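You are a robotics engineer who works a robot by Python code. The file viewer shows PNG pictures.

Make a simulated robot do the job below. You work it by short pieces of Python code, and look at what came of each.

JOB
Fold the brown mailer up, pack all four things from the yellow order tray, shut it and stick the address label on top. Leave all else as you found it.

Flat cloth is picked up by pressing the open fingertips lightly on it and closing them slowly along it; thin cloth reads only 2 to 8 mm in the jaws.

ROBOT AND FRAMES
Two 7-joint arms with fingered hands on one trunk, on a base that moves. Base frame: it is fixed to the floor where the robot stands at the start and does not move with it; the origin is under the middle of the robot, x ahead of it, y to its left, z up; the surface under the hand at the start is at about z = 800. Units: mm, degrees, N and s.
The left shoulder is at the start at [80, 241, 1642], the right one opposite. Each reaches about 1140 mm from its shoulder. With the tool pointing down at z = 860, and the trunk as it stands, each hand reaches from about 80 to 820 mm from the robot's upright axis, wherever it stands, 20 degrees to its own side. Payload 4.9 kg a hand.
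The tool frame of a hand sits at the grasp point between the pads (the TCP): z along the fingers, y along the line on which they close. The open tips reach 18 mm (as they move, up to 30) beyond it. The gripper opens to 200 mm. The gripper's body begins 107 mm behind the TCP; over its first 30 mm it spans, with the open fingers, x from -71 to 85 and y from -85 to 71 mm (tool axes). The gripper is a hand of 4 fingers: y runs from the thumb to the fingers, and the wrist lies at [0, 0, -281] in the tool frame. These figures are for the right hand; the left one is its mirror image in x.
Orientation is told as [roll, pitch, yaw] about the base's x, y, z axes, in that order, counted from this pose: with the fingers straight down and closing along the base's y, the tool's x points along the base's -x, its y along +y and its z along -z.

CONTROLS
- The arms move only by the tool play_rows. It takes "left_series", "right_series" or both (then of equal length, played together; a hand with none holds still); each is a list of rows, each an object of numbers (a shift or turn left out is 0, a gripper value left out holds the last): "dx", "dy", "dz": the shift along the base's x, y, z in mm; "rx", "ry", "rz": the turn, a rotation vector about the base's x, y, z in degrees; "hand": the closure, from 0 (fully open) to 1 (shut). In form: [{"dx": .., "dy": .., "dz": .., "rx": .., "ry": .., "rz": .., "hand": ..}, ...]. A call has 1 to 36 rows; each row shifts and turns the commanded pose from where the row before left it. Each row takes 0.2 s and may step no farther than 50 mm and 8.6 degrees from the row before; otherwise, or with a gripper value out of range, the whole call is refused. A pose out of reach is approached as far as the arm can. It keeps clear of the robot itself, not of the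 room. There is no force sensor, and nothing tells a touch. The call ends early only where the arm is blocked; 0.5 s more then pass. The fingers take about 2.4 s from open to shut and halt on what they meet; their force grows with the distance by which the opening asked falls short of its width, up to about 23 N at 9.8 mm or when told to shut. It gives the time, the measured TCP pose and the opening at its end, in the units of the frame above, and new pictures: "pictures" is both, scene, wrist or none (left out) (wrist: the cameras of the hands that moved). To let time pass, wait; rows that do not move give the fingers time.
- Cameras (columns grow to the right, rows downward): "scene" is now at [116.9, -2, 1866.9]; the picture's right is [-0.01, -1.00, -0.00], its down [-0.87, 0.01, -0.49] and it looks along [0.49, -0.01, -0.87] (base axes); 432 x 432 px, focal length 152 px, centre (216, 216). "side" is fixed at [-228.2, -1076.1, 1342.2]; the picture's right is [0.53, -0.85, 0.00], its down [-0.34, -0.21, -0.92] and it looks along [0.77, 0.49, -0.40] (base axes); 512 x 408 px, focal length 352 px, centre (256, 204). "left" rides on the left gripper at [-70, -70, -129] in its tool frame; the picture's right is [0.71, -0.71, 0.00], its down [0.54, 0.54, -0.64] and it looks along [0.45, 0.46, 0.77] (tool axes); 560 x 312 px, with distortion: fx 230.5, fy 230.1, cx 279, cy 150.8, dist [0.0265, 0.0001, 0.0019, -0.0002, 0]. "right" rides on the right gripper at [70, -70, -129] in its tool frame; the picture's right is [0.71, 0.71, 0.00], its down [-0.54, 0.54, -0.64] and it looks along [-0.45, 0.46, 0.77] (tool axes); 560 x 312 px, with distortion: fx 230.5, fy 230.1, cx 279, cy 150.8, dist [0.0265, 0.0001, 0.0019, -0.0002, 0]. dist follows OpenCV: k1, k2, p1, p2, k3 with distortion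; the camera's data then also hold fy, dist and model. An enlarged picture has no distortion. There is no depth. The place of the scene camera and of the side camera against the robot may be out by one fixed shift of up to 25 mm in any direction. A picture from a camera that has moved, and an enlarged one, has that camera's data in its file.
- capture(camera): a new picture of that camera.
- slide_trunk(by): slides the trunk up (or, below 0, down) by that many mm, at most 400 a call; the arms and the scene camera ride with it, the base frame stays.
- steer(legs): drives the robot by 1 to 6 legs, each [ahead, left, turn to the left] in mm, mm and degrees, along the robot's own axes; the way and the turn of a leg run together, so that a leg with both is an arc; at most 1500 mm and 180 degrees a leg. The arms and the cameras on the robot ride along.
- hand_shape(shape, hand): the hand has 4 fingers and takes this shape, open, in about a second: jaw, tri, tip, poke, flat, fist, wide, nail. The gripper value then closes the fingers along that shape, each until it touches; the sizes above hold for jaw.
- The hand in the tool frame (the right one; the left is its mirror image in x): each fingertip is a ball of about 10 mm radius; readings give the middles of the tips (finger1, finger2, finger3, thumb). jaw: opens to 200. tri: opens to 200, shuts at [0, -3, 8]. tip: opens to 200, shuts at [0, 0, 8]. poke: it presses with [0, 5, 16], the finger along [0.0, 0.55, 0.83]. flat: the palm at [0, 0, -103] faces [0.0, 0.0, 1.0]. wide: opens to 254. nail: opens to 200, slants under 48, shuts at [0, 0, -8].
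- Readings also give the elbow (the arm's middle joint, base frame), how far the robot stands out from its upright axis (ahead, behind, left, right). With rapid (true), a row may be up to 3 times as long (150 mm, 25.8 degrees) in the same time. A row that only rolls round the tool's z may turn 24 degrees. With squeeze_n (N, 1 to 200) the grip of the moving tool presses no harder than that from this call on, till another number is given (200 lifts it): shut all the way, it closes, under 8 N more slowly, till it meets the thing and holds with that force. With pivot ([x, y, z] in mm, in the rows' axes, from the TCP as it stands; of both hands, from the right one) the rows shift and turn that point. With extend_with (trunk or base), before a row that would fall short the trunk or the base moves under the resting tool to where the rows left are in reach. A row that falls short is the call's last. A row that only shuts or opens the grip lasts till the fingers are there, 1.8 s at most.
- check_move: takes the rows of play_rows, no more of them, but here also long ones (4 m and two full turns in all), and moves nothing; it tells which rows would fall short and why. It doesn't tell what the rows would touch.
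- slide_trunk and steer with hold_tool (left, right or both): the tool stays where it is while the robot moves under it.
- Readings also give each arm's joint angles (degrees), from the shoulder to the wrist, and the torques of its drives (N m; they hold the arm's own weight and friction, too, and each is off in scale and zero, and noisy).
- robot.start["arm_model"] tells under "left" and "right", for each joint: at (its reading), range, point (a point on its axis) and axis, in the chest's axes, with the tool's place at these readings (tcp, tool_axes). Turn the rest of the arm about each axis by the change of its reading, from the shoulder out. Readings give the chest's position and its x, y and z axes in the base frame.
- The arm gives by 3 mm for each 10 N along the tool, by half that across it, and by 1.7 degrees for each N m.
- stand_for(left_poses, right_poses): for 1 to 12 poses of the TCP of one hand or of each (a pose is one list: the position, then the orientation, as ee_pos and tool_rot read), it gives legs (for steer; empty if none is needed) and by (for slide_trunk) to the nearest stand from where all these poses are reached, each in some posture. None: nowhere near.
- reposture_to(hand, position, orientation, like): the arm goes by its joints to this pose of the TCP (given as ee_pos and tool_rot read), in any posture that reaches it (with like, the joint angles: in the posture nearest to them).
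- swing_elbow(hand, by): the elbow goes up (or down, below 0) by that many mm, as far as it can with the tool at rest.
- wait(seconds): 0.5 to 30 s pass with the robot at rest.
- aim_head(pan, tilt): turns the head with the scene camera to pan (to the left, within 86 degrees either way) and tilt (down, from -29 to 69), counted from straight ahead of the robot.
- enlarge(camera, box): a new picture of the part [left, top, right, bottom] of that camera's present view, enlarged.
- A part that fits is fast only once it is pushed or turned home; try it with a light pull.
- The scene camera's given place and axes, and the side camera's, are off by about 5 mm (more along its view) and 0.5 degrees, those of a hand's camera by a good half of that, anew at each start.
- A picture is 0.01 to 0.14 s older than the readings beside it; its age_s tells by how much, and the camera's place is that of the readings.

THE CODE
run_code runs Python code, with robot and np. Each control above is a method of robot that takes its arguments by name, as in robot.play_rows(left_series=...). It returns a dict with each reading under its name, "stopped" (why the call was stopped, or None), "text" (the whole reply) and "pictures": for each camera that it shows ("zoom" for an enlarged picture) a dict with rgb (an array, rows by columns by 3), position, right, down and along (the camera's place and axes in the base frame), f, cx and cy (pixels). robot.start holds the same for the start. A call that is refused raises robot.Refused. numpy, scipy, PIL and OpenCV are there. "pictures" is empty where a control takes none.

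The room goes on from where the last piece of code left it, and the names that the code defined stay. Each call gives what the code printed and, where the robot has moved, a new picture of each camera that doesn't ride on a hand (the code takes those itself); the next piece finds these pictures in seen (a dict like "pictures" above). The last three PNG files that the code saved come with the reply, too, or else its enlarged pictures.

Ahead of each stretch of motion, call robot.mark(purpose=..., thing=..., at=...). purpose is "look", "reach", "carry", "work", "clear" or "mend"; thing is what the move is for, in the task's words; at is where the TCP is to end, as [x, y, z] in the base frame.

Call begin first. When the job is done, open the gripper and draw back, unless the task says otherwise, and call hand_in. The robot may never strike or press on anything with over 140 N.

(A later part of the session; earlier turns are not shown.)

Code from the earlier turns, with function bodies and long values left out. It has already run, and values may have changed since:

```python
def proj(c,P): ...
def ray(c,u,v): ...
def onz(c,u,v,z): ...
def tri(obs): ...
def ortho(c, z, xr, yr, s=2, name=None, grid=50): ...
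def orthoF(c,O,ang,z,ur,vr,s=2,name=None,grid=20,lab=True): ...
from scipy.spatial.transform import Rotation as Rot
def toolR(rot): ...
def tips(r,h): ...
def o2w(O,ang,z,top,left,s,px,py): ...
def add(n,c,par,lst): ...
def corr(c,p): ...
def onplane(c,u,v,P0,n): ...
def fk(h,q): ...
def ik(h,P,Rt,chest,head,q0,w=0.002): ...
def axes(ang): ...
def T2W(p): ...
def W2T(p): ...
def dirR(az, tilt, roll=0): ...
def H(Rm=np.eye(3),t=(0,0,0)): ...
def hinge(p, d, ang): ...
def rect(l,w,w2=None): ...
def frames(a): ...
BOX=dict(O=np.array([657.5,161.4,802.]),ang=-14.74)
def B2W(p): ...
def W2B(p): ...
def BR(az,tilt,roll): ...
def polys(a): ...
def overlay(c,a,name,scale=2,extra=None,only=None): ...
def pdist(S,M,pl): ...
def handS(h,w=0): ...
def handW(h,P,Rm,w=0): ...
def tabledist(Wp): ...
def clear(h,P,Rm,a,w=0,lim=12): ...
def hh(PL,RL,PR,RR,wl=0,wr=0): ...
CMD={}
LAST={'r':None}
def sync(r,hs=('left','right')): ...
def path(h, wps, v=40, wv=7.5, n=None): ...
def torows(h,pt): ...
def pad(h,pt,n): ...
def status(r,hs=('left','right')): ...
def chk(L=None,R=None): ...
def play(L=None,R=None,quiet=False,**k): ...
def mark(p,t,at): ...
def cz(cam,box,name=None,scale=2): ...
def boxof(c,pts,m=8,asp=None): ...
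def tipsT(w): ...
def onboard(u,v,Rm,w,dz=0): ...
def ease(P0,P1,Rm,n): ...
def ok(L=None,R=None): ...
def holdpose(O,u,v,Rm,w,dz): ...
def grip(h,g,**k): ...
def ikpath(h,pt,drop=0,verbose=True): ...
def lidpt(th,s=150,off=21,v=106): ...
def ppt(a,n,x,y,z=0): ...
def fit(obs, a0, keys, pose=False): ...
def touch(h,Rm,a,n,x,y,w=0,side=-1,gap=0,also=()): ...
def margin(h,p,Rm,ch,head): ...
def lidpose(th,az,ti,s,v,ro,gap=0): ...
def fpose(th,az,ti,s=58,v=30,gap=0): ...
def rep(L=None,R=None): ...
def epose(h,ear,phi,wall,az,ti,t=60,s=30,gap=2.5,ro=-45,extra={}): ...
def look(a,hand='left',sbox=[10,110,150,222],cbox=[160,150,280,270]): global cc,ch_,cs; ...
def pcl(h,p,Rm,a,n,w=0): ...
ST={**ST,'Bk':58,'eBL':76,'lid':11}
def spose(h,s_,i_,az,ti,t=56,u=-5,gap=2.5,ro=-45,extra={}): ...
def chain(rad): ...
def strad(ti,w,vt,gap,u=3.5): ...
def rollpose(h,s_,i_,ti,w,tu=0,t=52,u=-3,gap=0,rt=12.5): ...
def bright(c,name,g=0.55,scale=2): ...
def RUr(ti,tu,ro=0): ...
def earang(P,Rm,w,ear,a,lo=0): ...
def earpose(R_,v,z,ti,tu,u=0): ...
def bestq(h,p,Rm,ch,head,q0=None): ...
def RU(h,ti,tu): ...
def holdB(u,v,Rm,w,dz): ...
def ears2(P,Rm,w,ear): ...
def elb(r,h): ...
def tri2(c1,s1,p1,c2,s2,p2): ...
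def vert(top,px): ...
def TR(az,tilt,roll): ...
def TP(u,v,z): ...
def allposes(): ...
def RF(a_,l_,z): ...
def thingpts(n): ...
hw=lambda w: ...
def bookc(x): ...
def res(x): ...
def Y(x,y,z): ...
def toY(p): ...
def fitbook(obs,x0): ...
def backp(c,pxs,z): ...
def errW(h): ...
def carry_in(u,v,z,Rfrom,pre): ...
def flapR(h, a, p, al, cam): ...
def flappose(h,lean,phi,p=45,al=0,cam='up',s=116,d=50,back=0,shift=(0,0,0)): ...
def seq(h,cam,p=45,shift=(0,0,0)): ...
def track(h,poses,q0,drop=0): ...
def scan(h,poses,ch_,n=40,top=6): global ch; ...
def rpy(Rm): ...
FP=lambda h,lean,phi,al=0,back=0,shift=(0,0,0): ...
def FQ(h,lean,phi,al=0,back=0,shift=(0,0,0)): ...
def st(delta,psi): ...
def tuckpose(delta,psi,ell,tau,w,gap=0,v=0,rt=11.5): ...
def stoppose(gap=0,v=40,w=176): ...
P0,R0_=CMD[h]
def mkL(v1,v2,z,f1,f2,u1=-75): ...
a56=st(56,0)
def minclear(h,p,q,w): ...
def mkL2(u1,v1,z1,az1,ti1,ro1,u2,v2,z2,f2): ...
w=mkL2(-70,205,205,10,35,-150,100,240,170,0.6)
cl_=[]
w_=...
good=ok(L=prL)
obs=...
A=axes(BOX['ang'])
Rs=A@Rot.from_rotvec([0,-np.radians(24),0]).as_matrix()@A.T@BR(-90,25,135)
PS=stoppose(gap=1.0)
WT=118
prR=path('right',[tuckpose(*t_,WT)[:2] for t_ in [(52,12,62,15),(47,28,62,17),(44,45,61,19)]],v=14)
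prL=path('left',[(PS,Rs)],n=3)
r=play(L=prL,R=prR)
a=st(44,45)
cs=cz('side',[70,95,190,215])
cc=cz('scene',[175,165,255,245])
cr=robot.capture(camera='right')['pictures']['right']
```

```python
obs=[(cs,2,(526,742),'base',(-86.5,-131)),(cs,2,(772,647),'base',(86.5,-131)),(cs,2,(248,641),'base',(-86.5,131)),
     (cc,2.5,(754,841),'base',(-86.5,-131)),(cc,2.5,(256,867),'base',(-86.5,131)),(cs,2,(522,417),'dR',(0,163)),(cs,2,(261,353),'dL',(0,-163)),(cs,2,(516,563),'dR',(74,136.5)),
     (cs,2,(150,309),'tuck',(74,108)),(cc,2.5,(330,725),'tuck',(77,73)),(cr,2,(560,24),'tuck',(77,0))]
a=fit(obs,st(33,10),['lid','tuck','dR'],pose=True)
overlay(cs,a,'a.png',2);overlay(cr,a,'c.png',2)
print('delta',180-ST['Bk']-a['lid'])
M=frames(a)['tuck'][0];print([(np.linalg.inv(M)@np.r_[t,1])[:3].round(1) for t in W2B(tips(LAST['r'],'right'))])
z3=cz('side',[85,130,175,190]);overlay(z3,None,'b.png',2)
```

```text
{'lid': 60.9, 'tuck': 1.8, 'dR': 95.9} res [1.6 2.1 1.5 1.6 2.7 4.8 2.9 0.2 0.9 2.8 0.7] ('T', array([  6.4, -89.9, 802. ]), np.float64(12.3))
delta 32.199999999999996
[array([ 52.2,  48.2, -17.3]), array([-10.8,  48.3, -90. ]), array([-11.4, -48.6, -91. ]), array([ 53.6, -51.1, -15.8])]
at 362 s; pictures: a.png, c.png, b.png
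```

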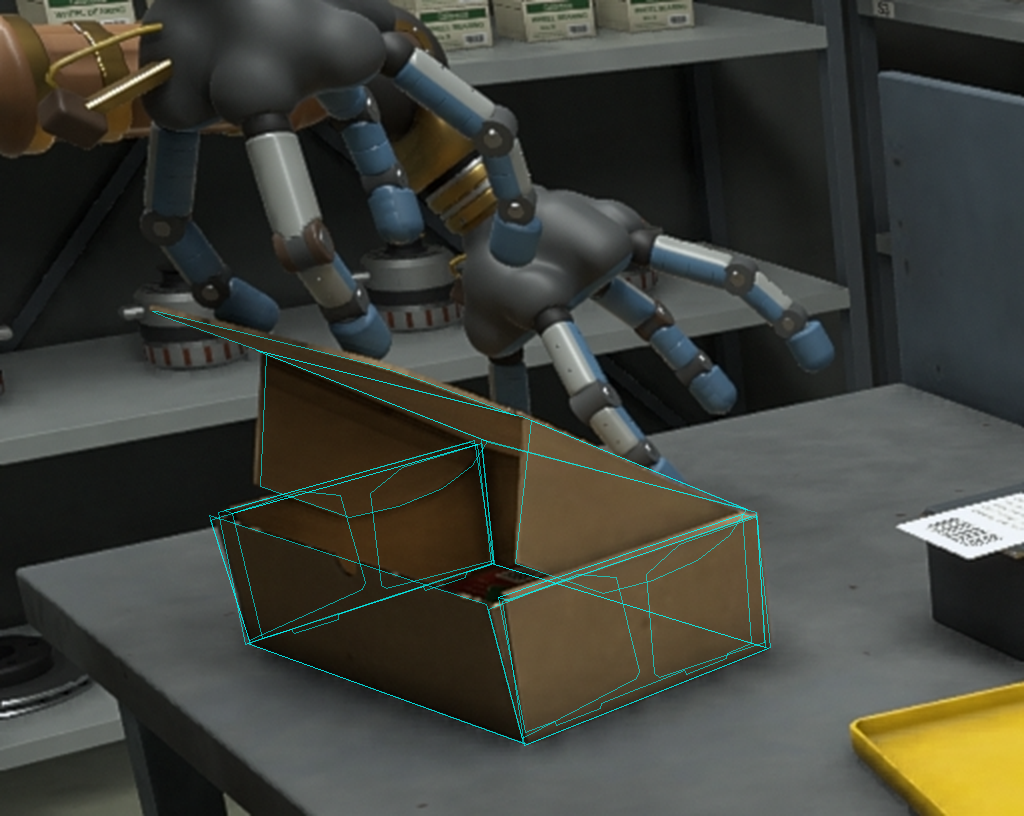

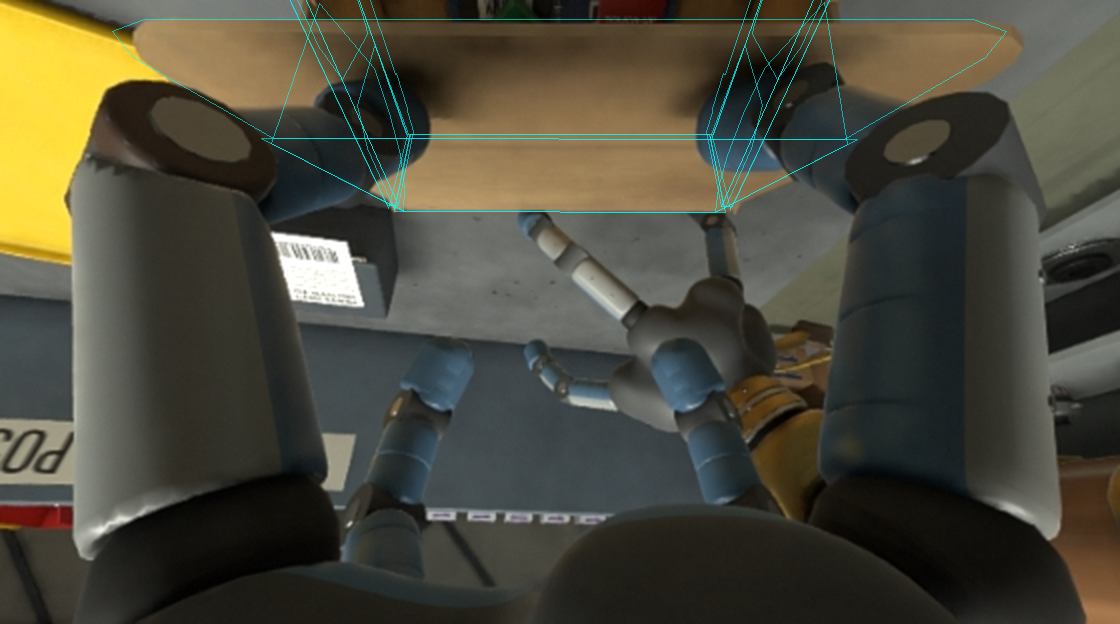

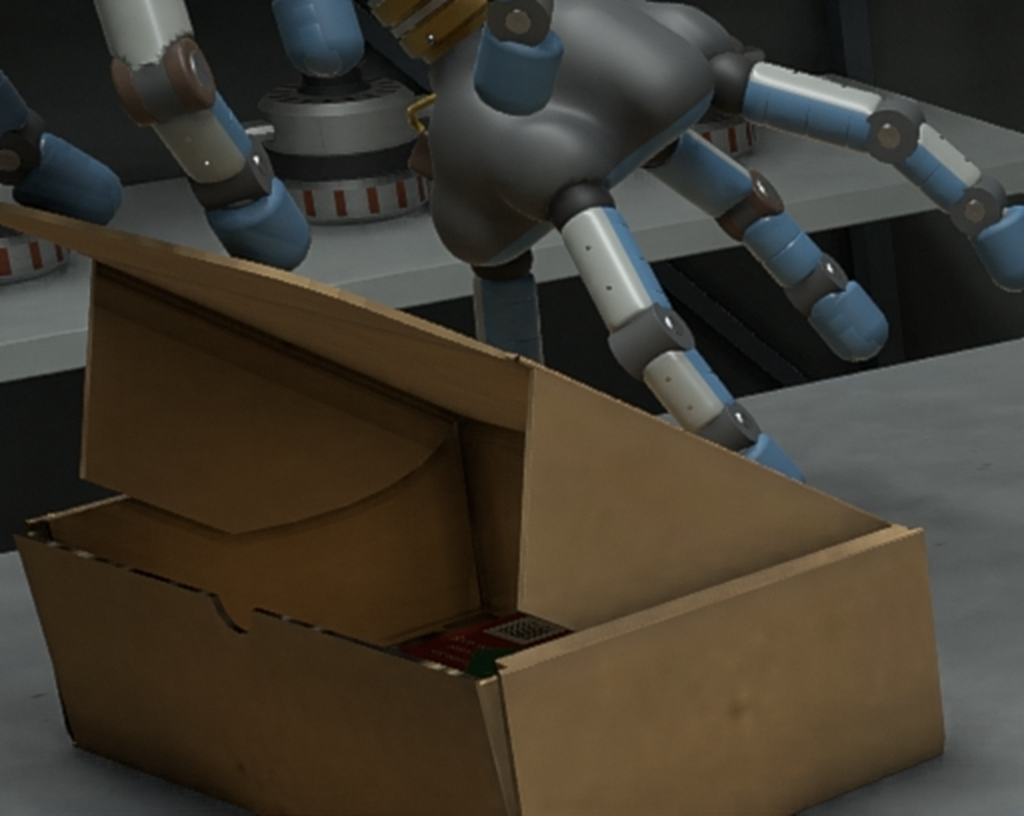

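```python
A=axes(BOX['ang'])
def pinchT(delta,psi,lag=0,ell=55,v=-25,back=0):
    a=st(delta,psi);M=frames(a)['tuck'][0];c=(M@np.array([ell,0,0,1]))[:3];c[1]=v
    Rm=BR(0,90-delta+psi-lag,-45)
    return B2W(c)-(8+back)*Rm[:,2],Rm,a
P0,R0_=CMD['right']
hov=pinchT(37,0,back=62)
lift=[(P0+A@[-22,-4,36],BR(0,24,-45),hw(70),14),(B2W((-122,-18,285)),BR(0,40,-45),None,25),(hov[0],hov[1],None,25)]
prR=path('right',lift)
for p,q,g in prR: print(W2B(p).round(),[round(pcl('right',p,q,st(d_,1),'tuck',100)) for d_ in (32,38,44)])
cre=[(39,12,0),(43,26,2),(47,42,5),(51,58,9),(54,72,12),(56,86,15)]
full=lift+[pinchT(37,0)[:2]]+[pinchT(*c_)[:2] for c_ in cre]
print(rep(R=path('right',full)))
for o in track('right',path('right',full),LAST['r']['right_joint angles'])[::2]: print(o[0].round(),o[2][3].round(),round(o[1],1))
for c_ in cre:
    P,Rm,a=pinchT(*c_);print(c_,W2B(P).round(),clear('right',P,Rm,a,w=6,lim=20),round(hh(*CMD['left'],P,Rm,176,6)),round(pcl('left',*CMD['left'],a,'lid',176),1))
```

```text
[-49.  -0. 248.] [17, -6, 1]
[-55.  -2. 259.] [23, -2, 1]
[-64.  -3. 268.] [26, 0, 4]
[-77.  -6. 275.] [26, 6, 13]
[-100.  -12.  282.] [31, 22, 33]
[-122.  -18.  285.] [39, 37, 42]
[-135.  -22.  277.] [38, 43, 41]
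[-144.  -25.  259.] [34, 45, 32]
every row is in reach
[ -71.   17.   49.  109.  -20. -100.  -33.] [ 157. -102. -419.] 0.0
[ -74.   14.   49.  115.  -19. -101.  -31.] [ 143. -122. -427.] 0.0
[-80.  -3.  42. 127. -18. -93. -15.] [ 104. -241. -448.] 0.0
[-83. -19.  31. 128. -30. -80.   6.] [  84. -354. -434.] 0.0
[-83. -17.  35. 119. -31. -69.   7.] [  87. -340. -437.] 0.0
[-84. -21.  29. 113. -52. -60.  26.] [  83. -369. -430.] 0.0
[-87. -21.  29. 102. -76. -57.  48.] [  89. -368. -430.] 0.0
[ -93.  -17.   35.   87. -100.  -59.   70.] [ 105. -338. -437.] 0.0
(39, 12, 0) [-97. -25. 217.] tuck/tip:-2 tuck/fing:8 174 3.2
(43, 26, 2) [-93. -25. 216.] tuck/tip:-2 tuck/fing:7 171 3.2
(47, 42, 5) [-87. -25. 212.] tuck/tip:-2 tuck/fing:6 163 3.2
(51, 58, 9) [-78. -25. 207.] tuck/tip:-2 tuck/fing:5 152 3.1
(54, 72, 12) [-69. -25. 201.] tuck/tip:-3 tuck/fing:4 140 2.9
(56, 86, 15) [-59. -25. 193.] tuck/tip:-3 tuck/fing:2 127 2.7
at 362 s; pictures: scene, side
```

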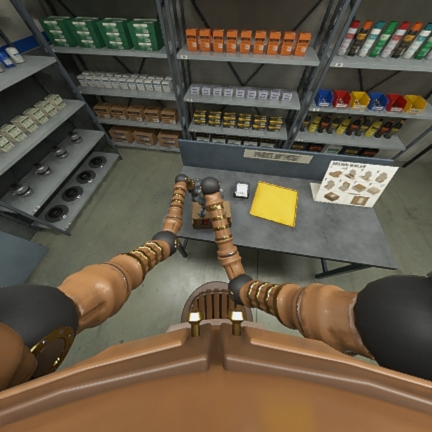

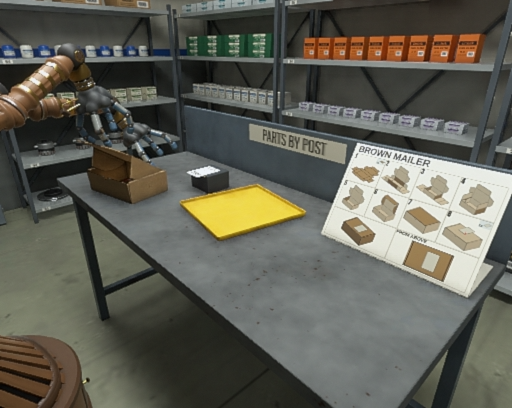

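```python
mark('mend','tuck flap of the brown mailer',hov[0])
r=play(R=prR)
a=st(37,0)
cs=cz('side',[70,95,190,215]);overlay(cs,a,'a.png',2)
cc=cz('scene',[175,165,255,245]);overlay(cc,a,'b.png',2.5)
cr=robot.capture(camera='right')['pictures']['right'];overlay(cr,a,'c.png',2)
print(elb(r,'right'))
```

```text
right B [-142.1  -26.1  259.6] err [ 2.  -1.1  0.5] rot 0.3 w 69.1 q [-88.3, -20.7, 32.6, 127.9, -32.7, -79.4, 9.9] tq [-1.21, 0.57, 0.26, 13.03, -0.97, 0.89, -0.19] 
   tips [[43.4, -0.2, 7.9], [-0.1, 44.3, 7.3], [-43.9, -0.2, 8.1], [0.3, -44.8, 7.8]]
t 364.4 stopped None
[  97. -370. 1127.]
at 364 s; pictures: scene, side, a.png, b.png, c.png
```

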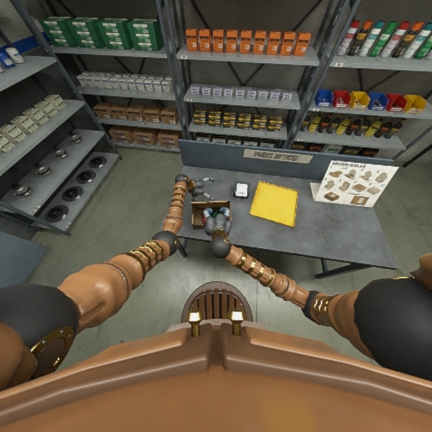

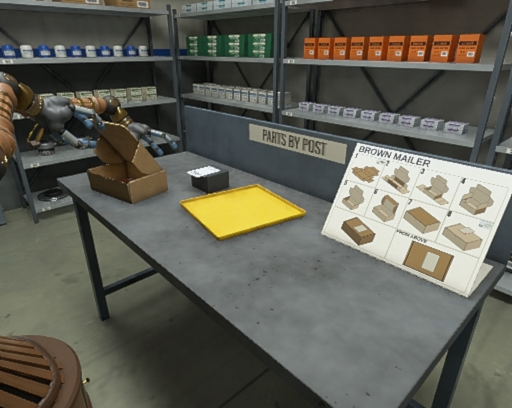

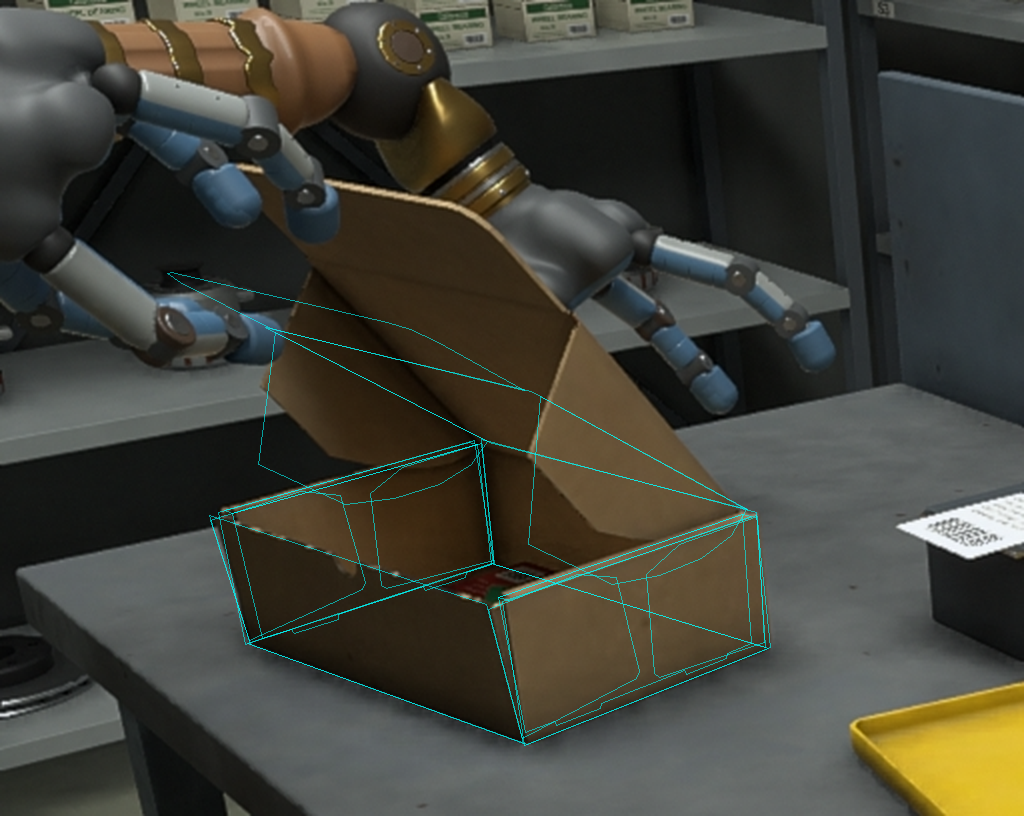

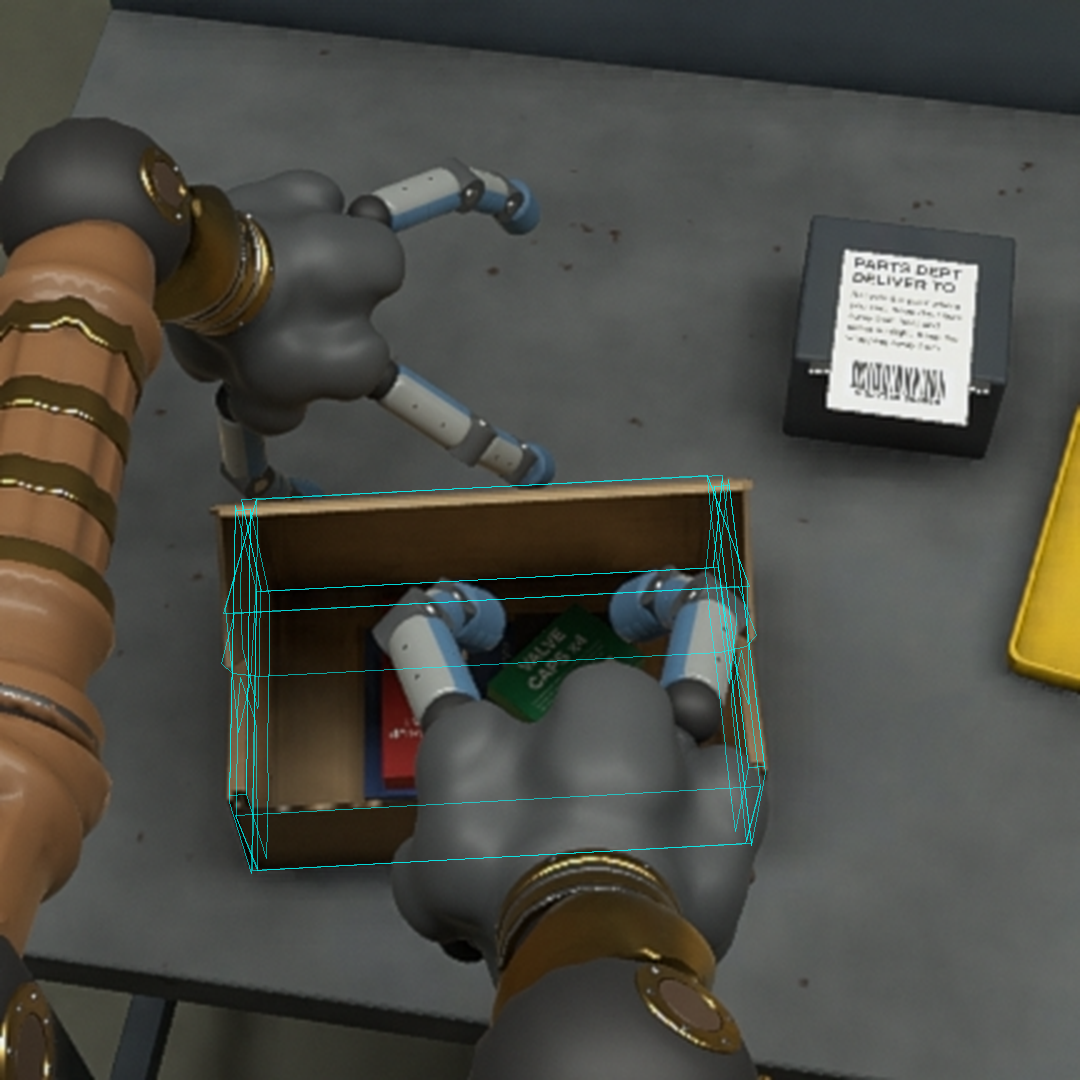

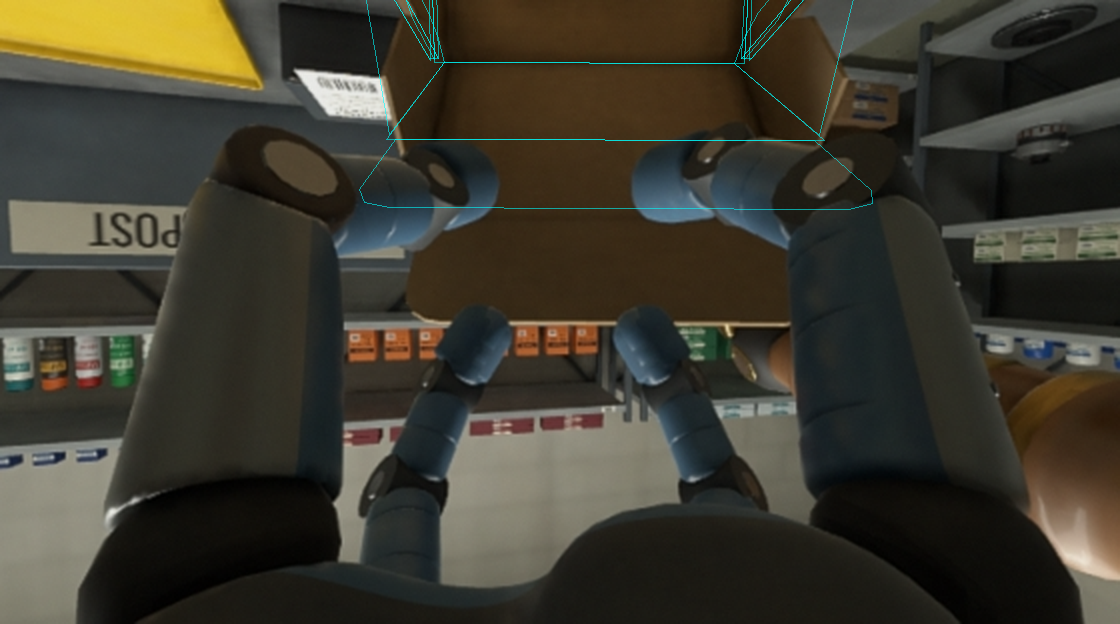

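```python
obs=[(cs,2,(526,742),'base',(-86.5,-131)),(cs,2,(772,647),'base',(86.5,-131)),(cs,2,(248,641),'base',(-86.5,131)),
     (cc,2.5,(754,841),'base',(-86.5,-131)),(cc,2.5,(254,867),'base',(-86.5,131)),(cs,2,(572,313),'lid',(169.5,-120)),
     (cc,2.5,(482,498),'tuck',(77,0)),(cr,2,(565,324),'tuck',(77,-27)),(cs,2,(452,206),'tuck',(77,-97))]
a=fit(obs,st(55,0),['lid','tuck'],pose=True);A=axes(BOX['ang'])
d0=180-ST['Bk']-a['lid'];p0=a['tuck'];print(d0,p0)
overlay(cs,a,'a.png',2);overlay(cr,a,'c.png',2)
Pq,Rq,_=pinchT(d0,p0);Pp=pinchT(d0,p0,back=58)[0]
prR=path('right',[(B2W((-122,-25,300)),BR(0,43,-45),hw(56),22),(Pp,Rq,None,22),(Pq,Rq,None,16)])
for p,q,g in prR: print(W2B(p).round(),round(pcl('right',p,q,a,'tuck',58)),round(hh(*CMD['left'],p,q,176,58)))
cre=[(d0,12,0),(d0+.5,28,2),(d0+1,44,5),(d0+1.5,60,9),(d0+2,76,13),(d0+2.5,92,17)]
print(rep(R=prR+[x for x in path('right',[(Pq,Rq)]+[pinchT(*c_)[:2] for c_ in cre]) if np.linalg.norm(x[0]-CMD['right'][0])>0][-11:]))
```

```text
{'lid': 39.7, 'tuck': -0.6} res [1.3 2.3 0.9 2.8 2.3 1.7 1.5 6.3 2.4] ('T', array([  6.8, -89.1, 802. ]), np.float64(11.99))
53.39999999999999 -0.6
[-137.  -26.  281.] 48 203
[-125.  -25.  298.] 42 192
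[-107.  -25.  309.] 36 178
[-85. -25. 315.] 34 162
[-72. -25. 314.] 24 152
[-60. -25. 306.] 11 141
[-52. -25. 291.] 7 131
[-47. -25. 269.] 16 124
every row is in reach
at 364 s; pictures: scene, side, a.png, c.png
```

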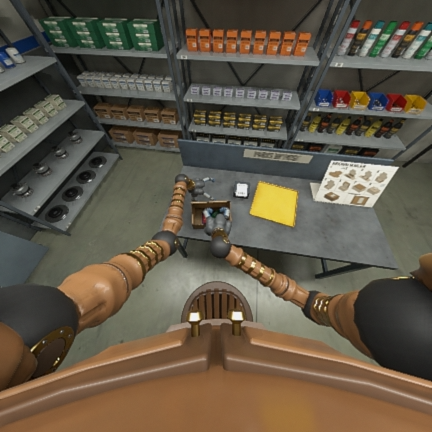

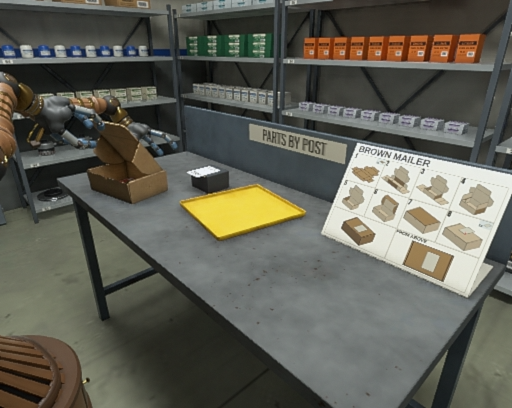

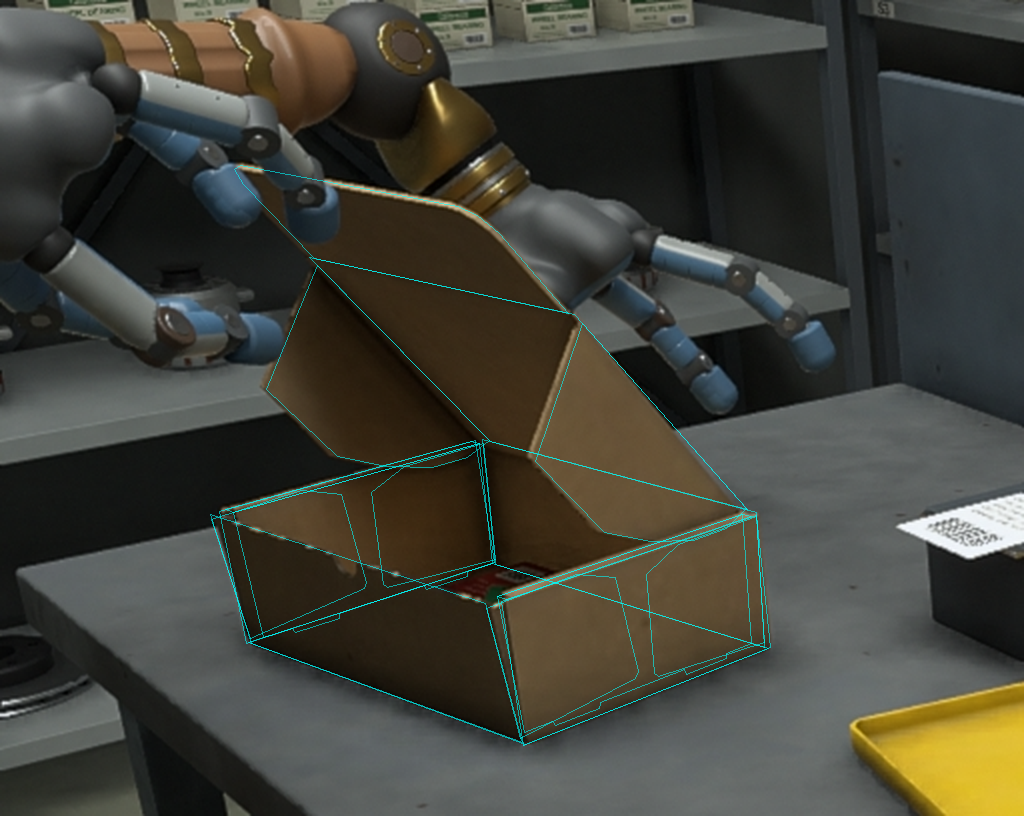

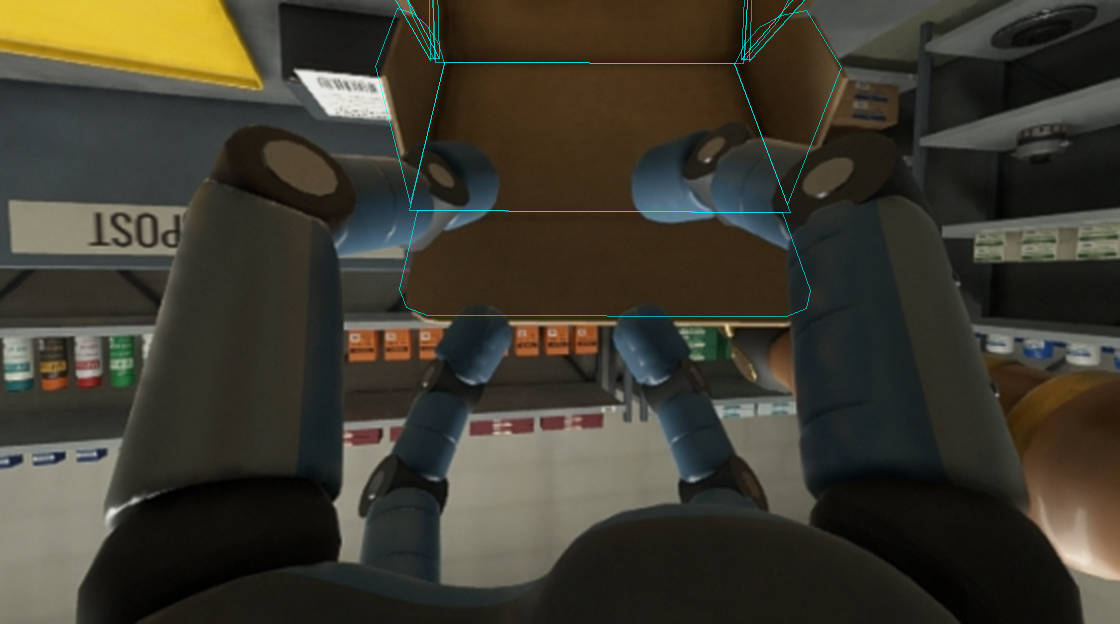

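```python
d0=53.8;Pq,Rq,a=pinchT(d0,p0)
prR=path('right',[(B2W((-122,-25,298)),BR(0,43,-45),hw(58),22),(pinchT(d0,p0,back=60)[0],Rq,None,22),(pinchT(d0,p0,back=40)[0],Rq,None,16),(pinchT(d0,p0,back=20)[0],Rq,None,16),(Pq,Rq,None,14)])
print([round(pcl('right',p,q,a,'tuck',58)) for p,q,g in prR],ok(R=prR))
mark('reach','tuck flap of the brown mailer',Pq)
r=play(R=prR)
cr=robot.capture(camera='right')['pictures']['right'];overlay(cr,a,'c.png',2)
cs=cz('side',[70,80,190,200]);overlay(cs,a,'a.png',2)
M=frames(a)['tuck'][0];print([(np.linalg.inv(M)@np.r_[t,1])[:3].round(1) for t in W2B(tips(LAST['r'],'right'))])
```

```text
[48, 42, 36, 35, 31, 22, 16, 16, 16] True
right B [-45.2 -24.6 270.9] err [0.5 0.4 1. ] rot 0.2 w 58.5 q [-77.0, 5.7, 48.2, 118.6, -18.9, -89.1, -24.8] tq [-0.87, 11.71, -4.01, 12.97, -0.04, 0.97, -0.15] 
   tips [[37.8, -0.4, 7.2], [0.7, 39.1, 8.1], [-39.6, -0.1, 8.3], [-0.1, -38.9, 7.7]]
t 366.7 stopped None
[array([56.4,  1.8, 26. ]), array([ 55.3,   3.6, -28.1]), array([ 55.2, -52.6, -29. ]), array([ 55.9, -52.2,  26.4])]
at 367 s; pictures: scene, side, c.png, a.png
```

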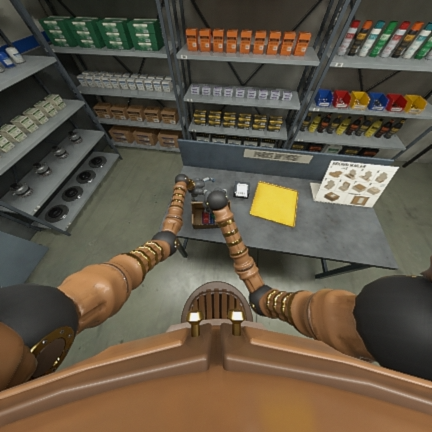

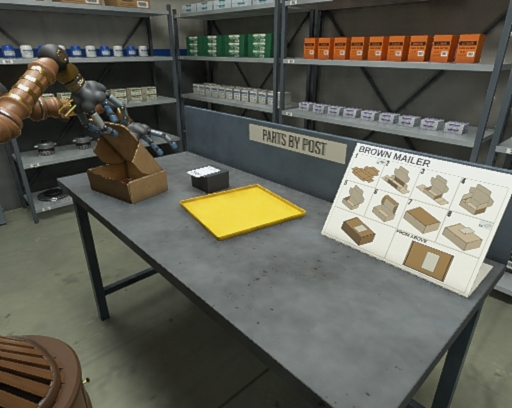

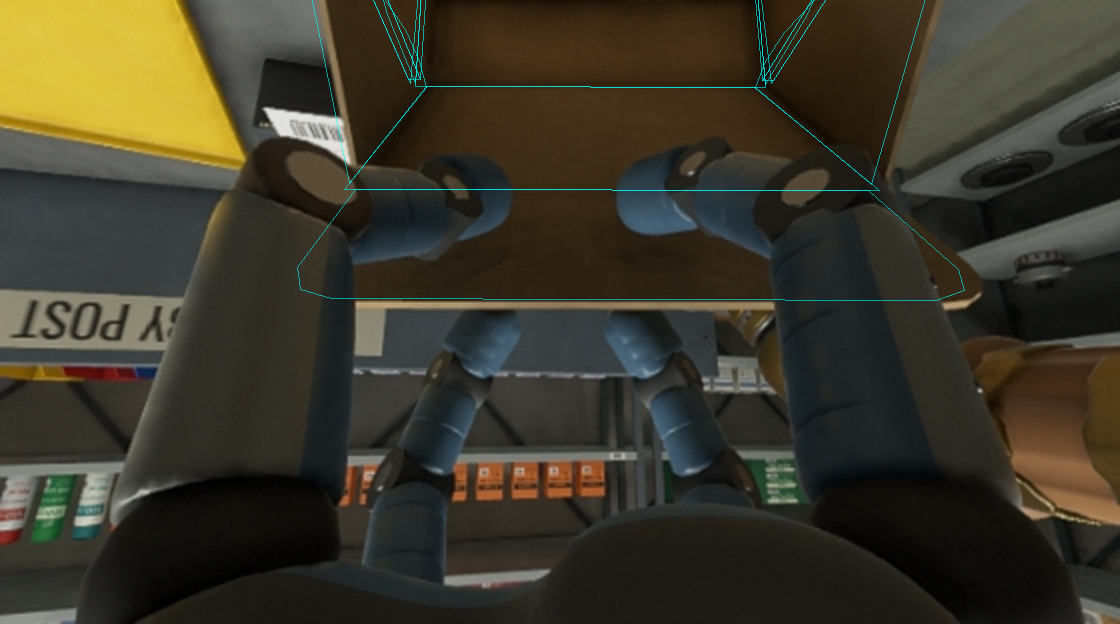

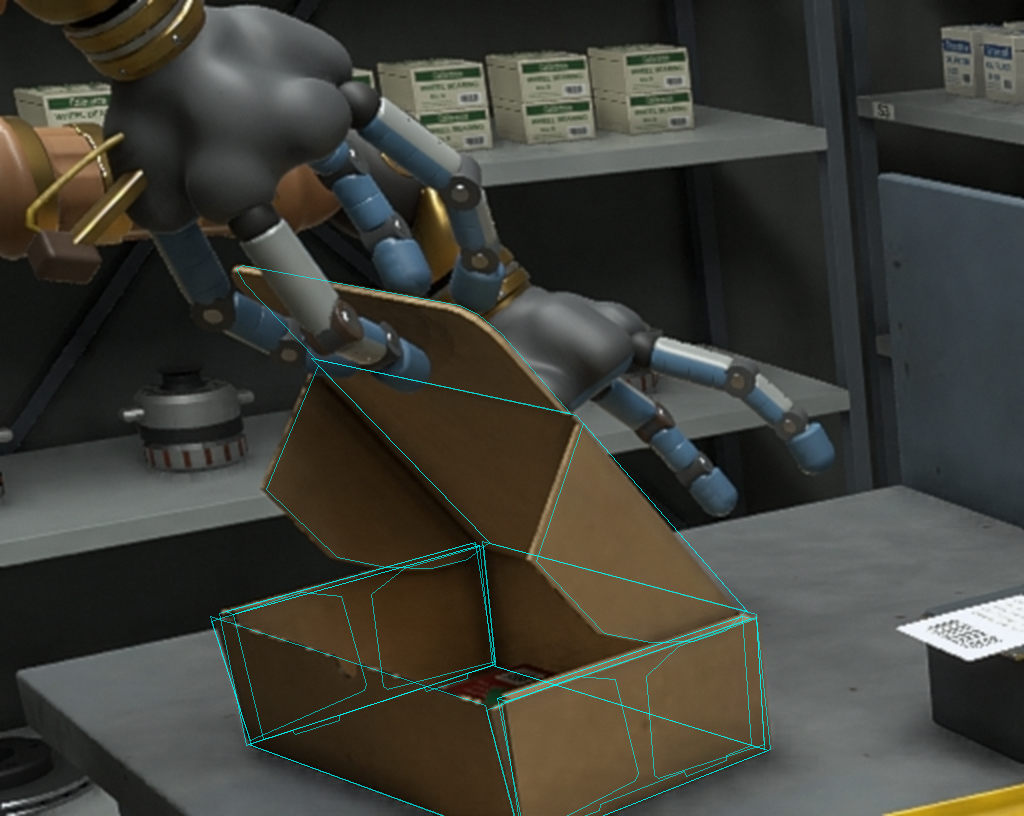

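```python
mark('reach','tuck flap of the brown mailer',Pq)
r=play(R=[(Pq,Rq,1.0)]+[(Pq,Rq,None)]*2,squeeze_n=15)
loc=(np.linalg.inv(M)@np.r_[W2B(tips(r,'right')).mean(0),1])[:3];print(loc.round(1));EL_=loc[0]
cre=[(d0,6,0),(d0,13,0),(d0+.3,21,1),(d0+.6,29,2),(d0+.9,37,3),(d0+1.2,45,5),(d0+1.4,52,7)]
prR=[pinchT(*c_,ell=EL_-0.7)[:2]+(None,) for c_ in cre]
print(ok(R=prR))
mark('work','tuck flap of the brown mailer',pinchT(d0+2.5,92,17)[0])
r=play(R=prR)
a=st(*cre[-1][:2])
cr=robot.capture(camera='right')['pictures']['right'];overlay(cr,a,'c.png',2)
cs=cz('side',[70,95,190,215]);overlay(cs,a,'a.png',2)
cc=cz('scene',[175,165,255,245]);overlay(cc,a,'b.png',2.5)
```

```text
right B [-44.7 -27.2 271.4] err [ 1.1 -2.2  1.5] rot 0.2 w 6.0 q [-77.0, 5.6, 48.2, 118.6, -18.9, -89.0, -24.7] tq [-1.81, 11.42, -4.33, 12.89, -0.02, 1.08, -0.23] 
   tips [[12.2, 0.0, 7.3], [-0.9, 11.7, 7.5], [-12.1, 1.0, 7.6], [0.1, -11.7, 7.8]]
t 369.4 stopped None
[ 56.1 -27.1  -2. ]
True
right B [-71.4 -25.2 228.7] err [-2.6 -0.2  3.1] rot 0.5 w 5.7 q [-87.4, -20.0, 30.7, 106.7, -68.1, -56.4, 38.8] tq [0.39, 0.27, 2.36, 9.76, 0.06, 0.2, -0.13] 
   tips [[11.1, -0.7, 6.2], [-1.6, 11.5, 8.9], [-12.6, 2.2, 8.2], [-0.1, -10.2, 6.3]]
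t 371.3 stopped None
at 371 s; pictures: scene, side, c.png, a.png, b.png
```

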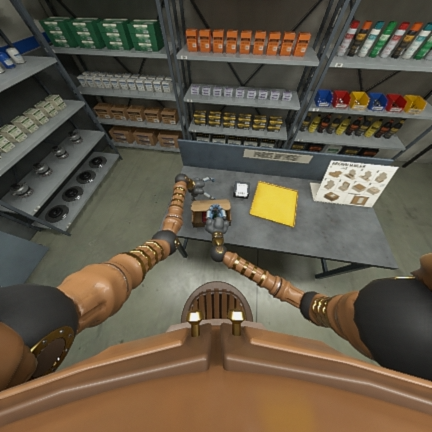

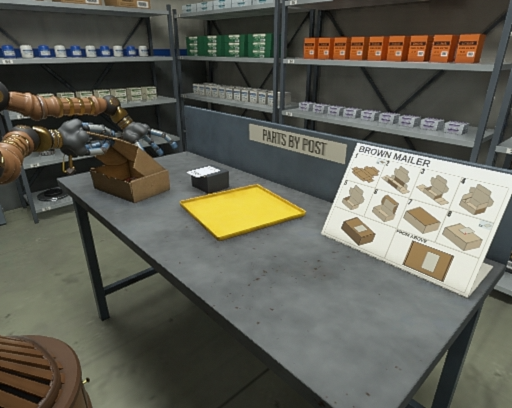

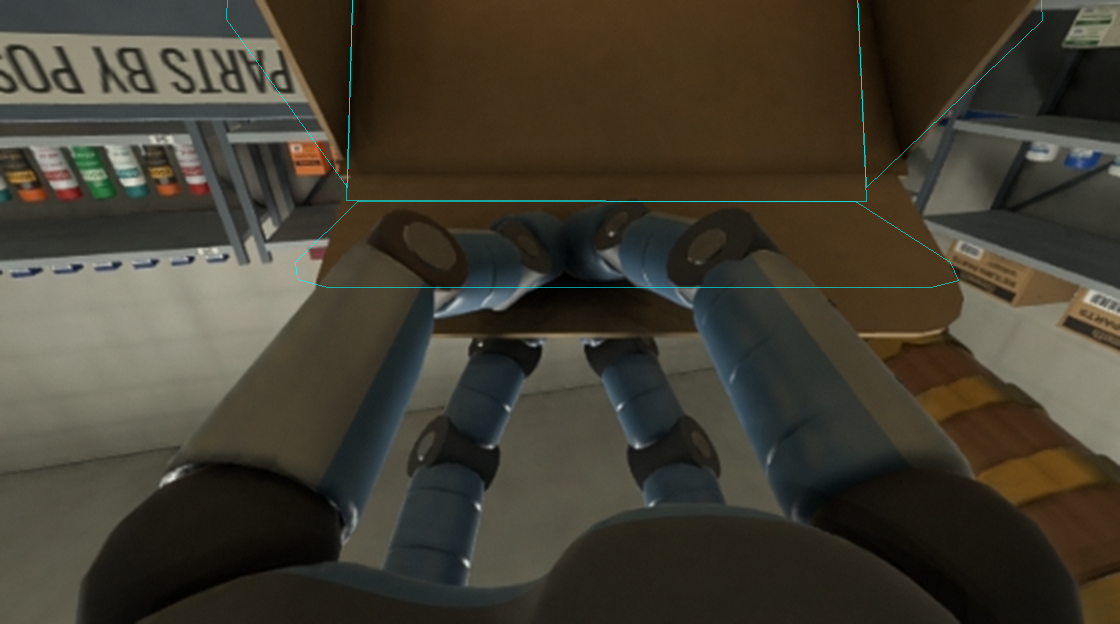

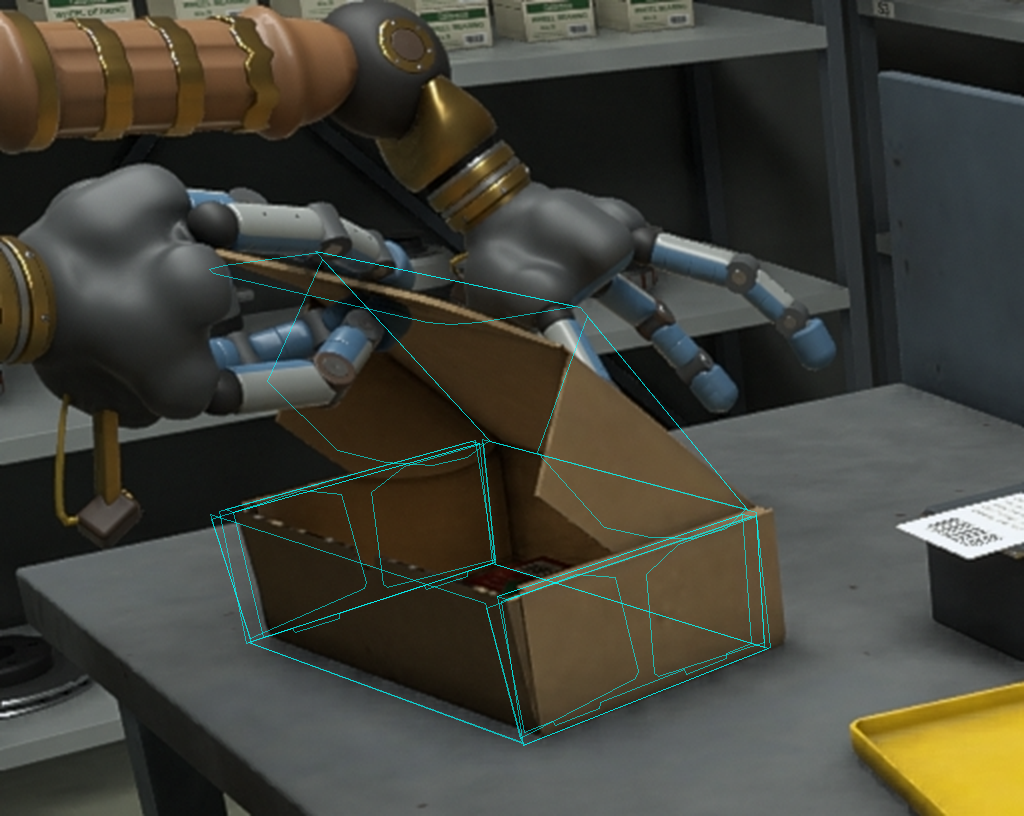

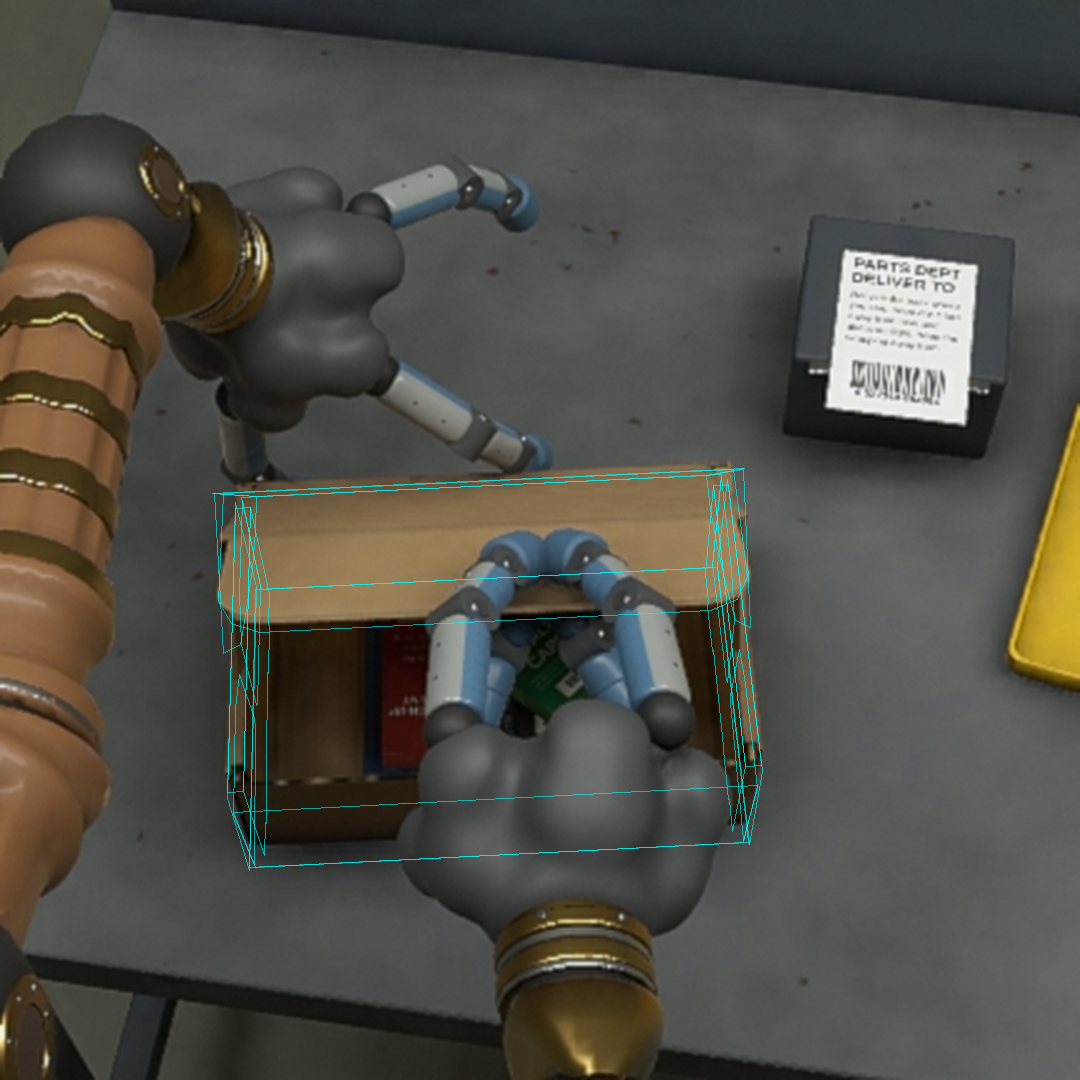

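```python
status(LAST['r'],['left'])
z3=cz('side',[95,125,165,180]);overlay(z3,None,'b.png',2)
cl=robot.capture(camera='left')['pictures']['left'];overlay(cl,None,'c.png',2)
obs=[(cs,2,(541,731),'base',(-86.5,-131)),(cs,2,(785,640),'base',(86.5,-131)),(cs,2,(268,629),'base',(-86.5,131)),
     (cc,2.5,(745,822),'base',(-86.5,-131)),(cc,2.5,(258,843),'base',(-86.5,131)),(cs,2,(566,350),'lid',(169.5,-120)),(cs,2,(537,497),'dR',(74,136.5)),
     (cc,2.5,(400,621),'tuck',(77,40)),(cr,2,(565,337),'tuck',(77,-27)),(cs,2,(215,253),'tuck',(74,108))]
O_old=BOX['O'].copy();an_old=BOX['ang']
a=fit(obs,st(45,20),['lid','tuck'],pose=True);print(180-ST['Bk']-a['lid'],(BOX['O']-O_old)@A)
overlay(cs,a,'a.png',2)
M=frames(a)['tuck'][0];print([(np.linalg.inv(M)@np.r_[t,1])[:3].round(1) for t in W2B(tips(LAST['r'],'right'))])
print(W2B(tips(LAST['r'],'left')).round(1))
```

```text
left B [184.7  41.6  81.4] err [-0.6 -0.8  0.6] rot 0.4 w 175.4 q [-9.7, 29.5, 9.3, 56.2, 22.2, -62.3, -143.9] tq [0.65, 19.01, -0.72, 9.12, 0.54, 0.16, 0.09] 
   tips [[-97.8, -0.8, 9.2], [1.4, 94.9, 9.4], [98.1, -0.9, 8.5], [-0.6, -97.9, 7.3]]
t 371.3 stopped None
{'lid': 48.2, 'tuck': 17.4} res [4.  2.8 4.  2.1 4.2 0.7 3.9 5.4 7.6 6.1] ('T', array([ 19.3, -88. , 802. ]), np.float64(10.81))
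44.89999999999999 [12.44091692 -1.50976917  0.        ]
[array([ 52.5, -17.9,   7.2]), array([ 55.1, -18.1, -10.4]), array([ 55.8, -32.4, -11.6]), array([ 52.4, -32.6,   5.8])]
[[122.6 104.4  18.7]
 [104.2 -20.7  73.5]
 [228.2 -17.6 129.7]
 [247.4 108.5  76. ]]
at 371 s; pictures: b.png, c.png, a.png
```

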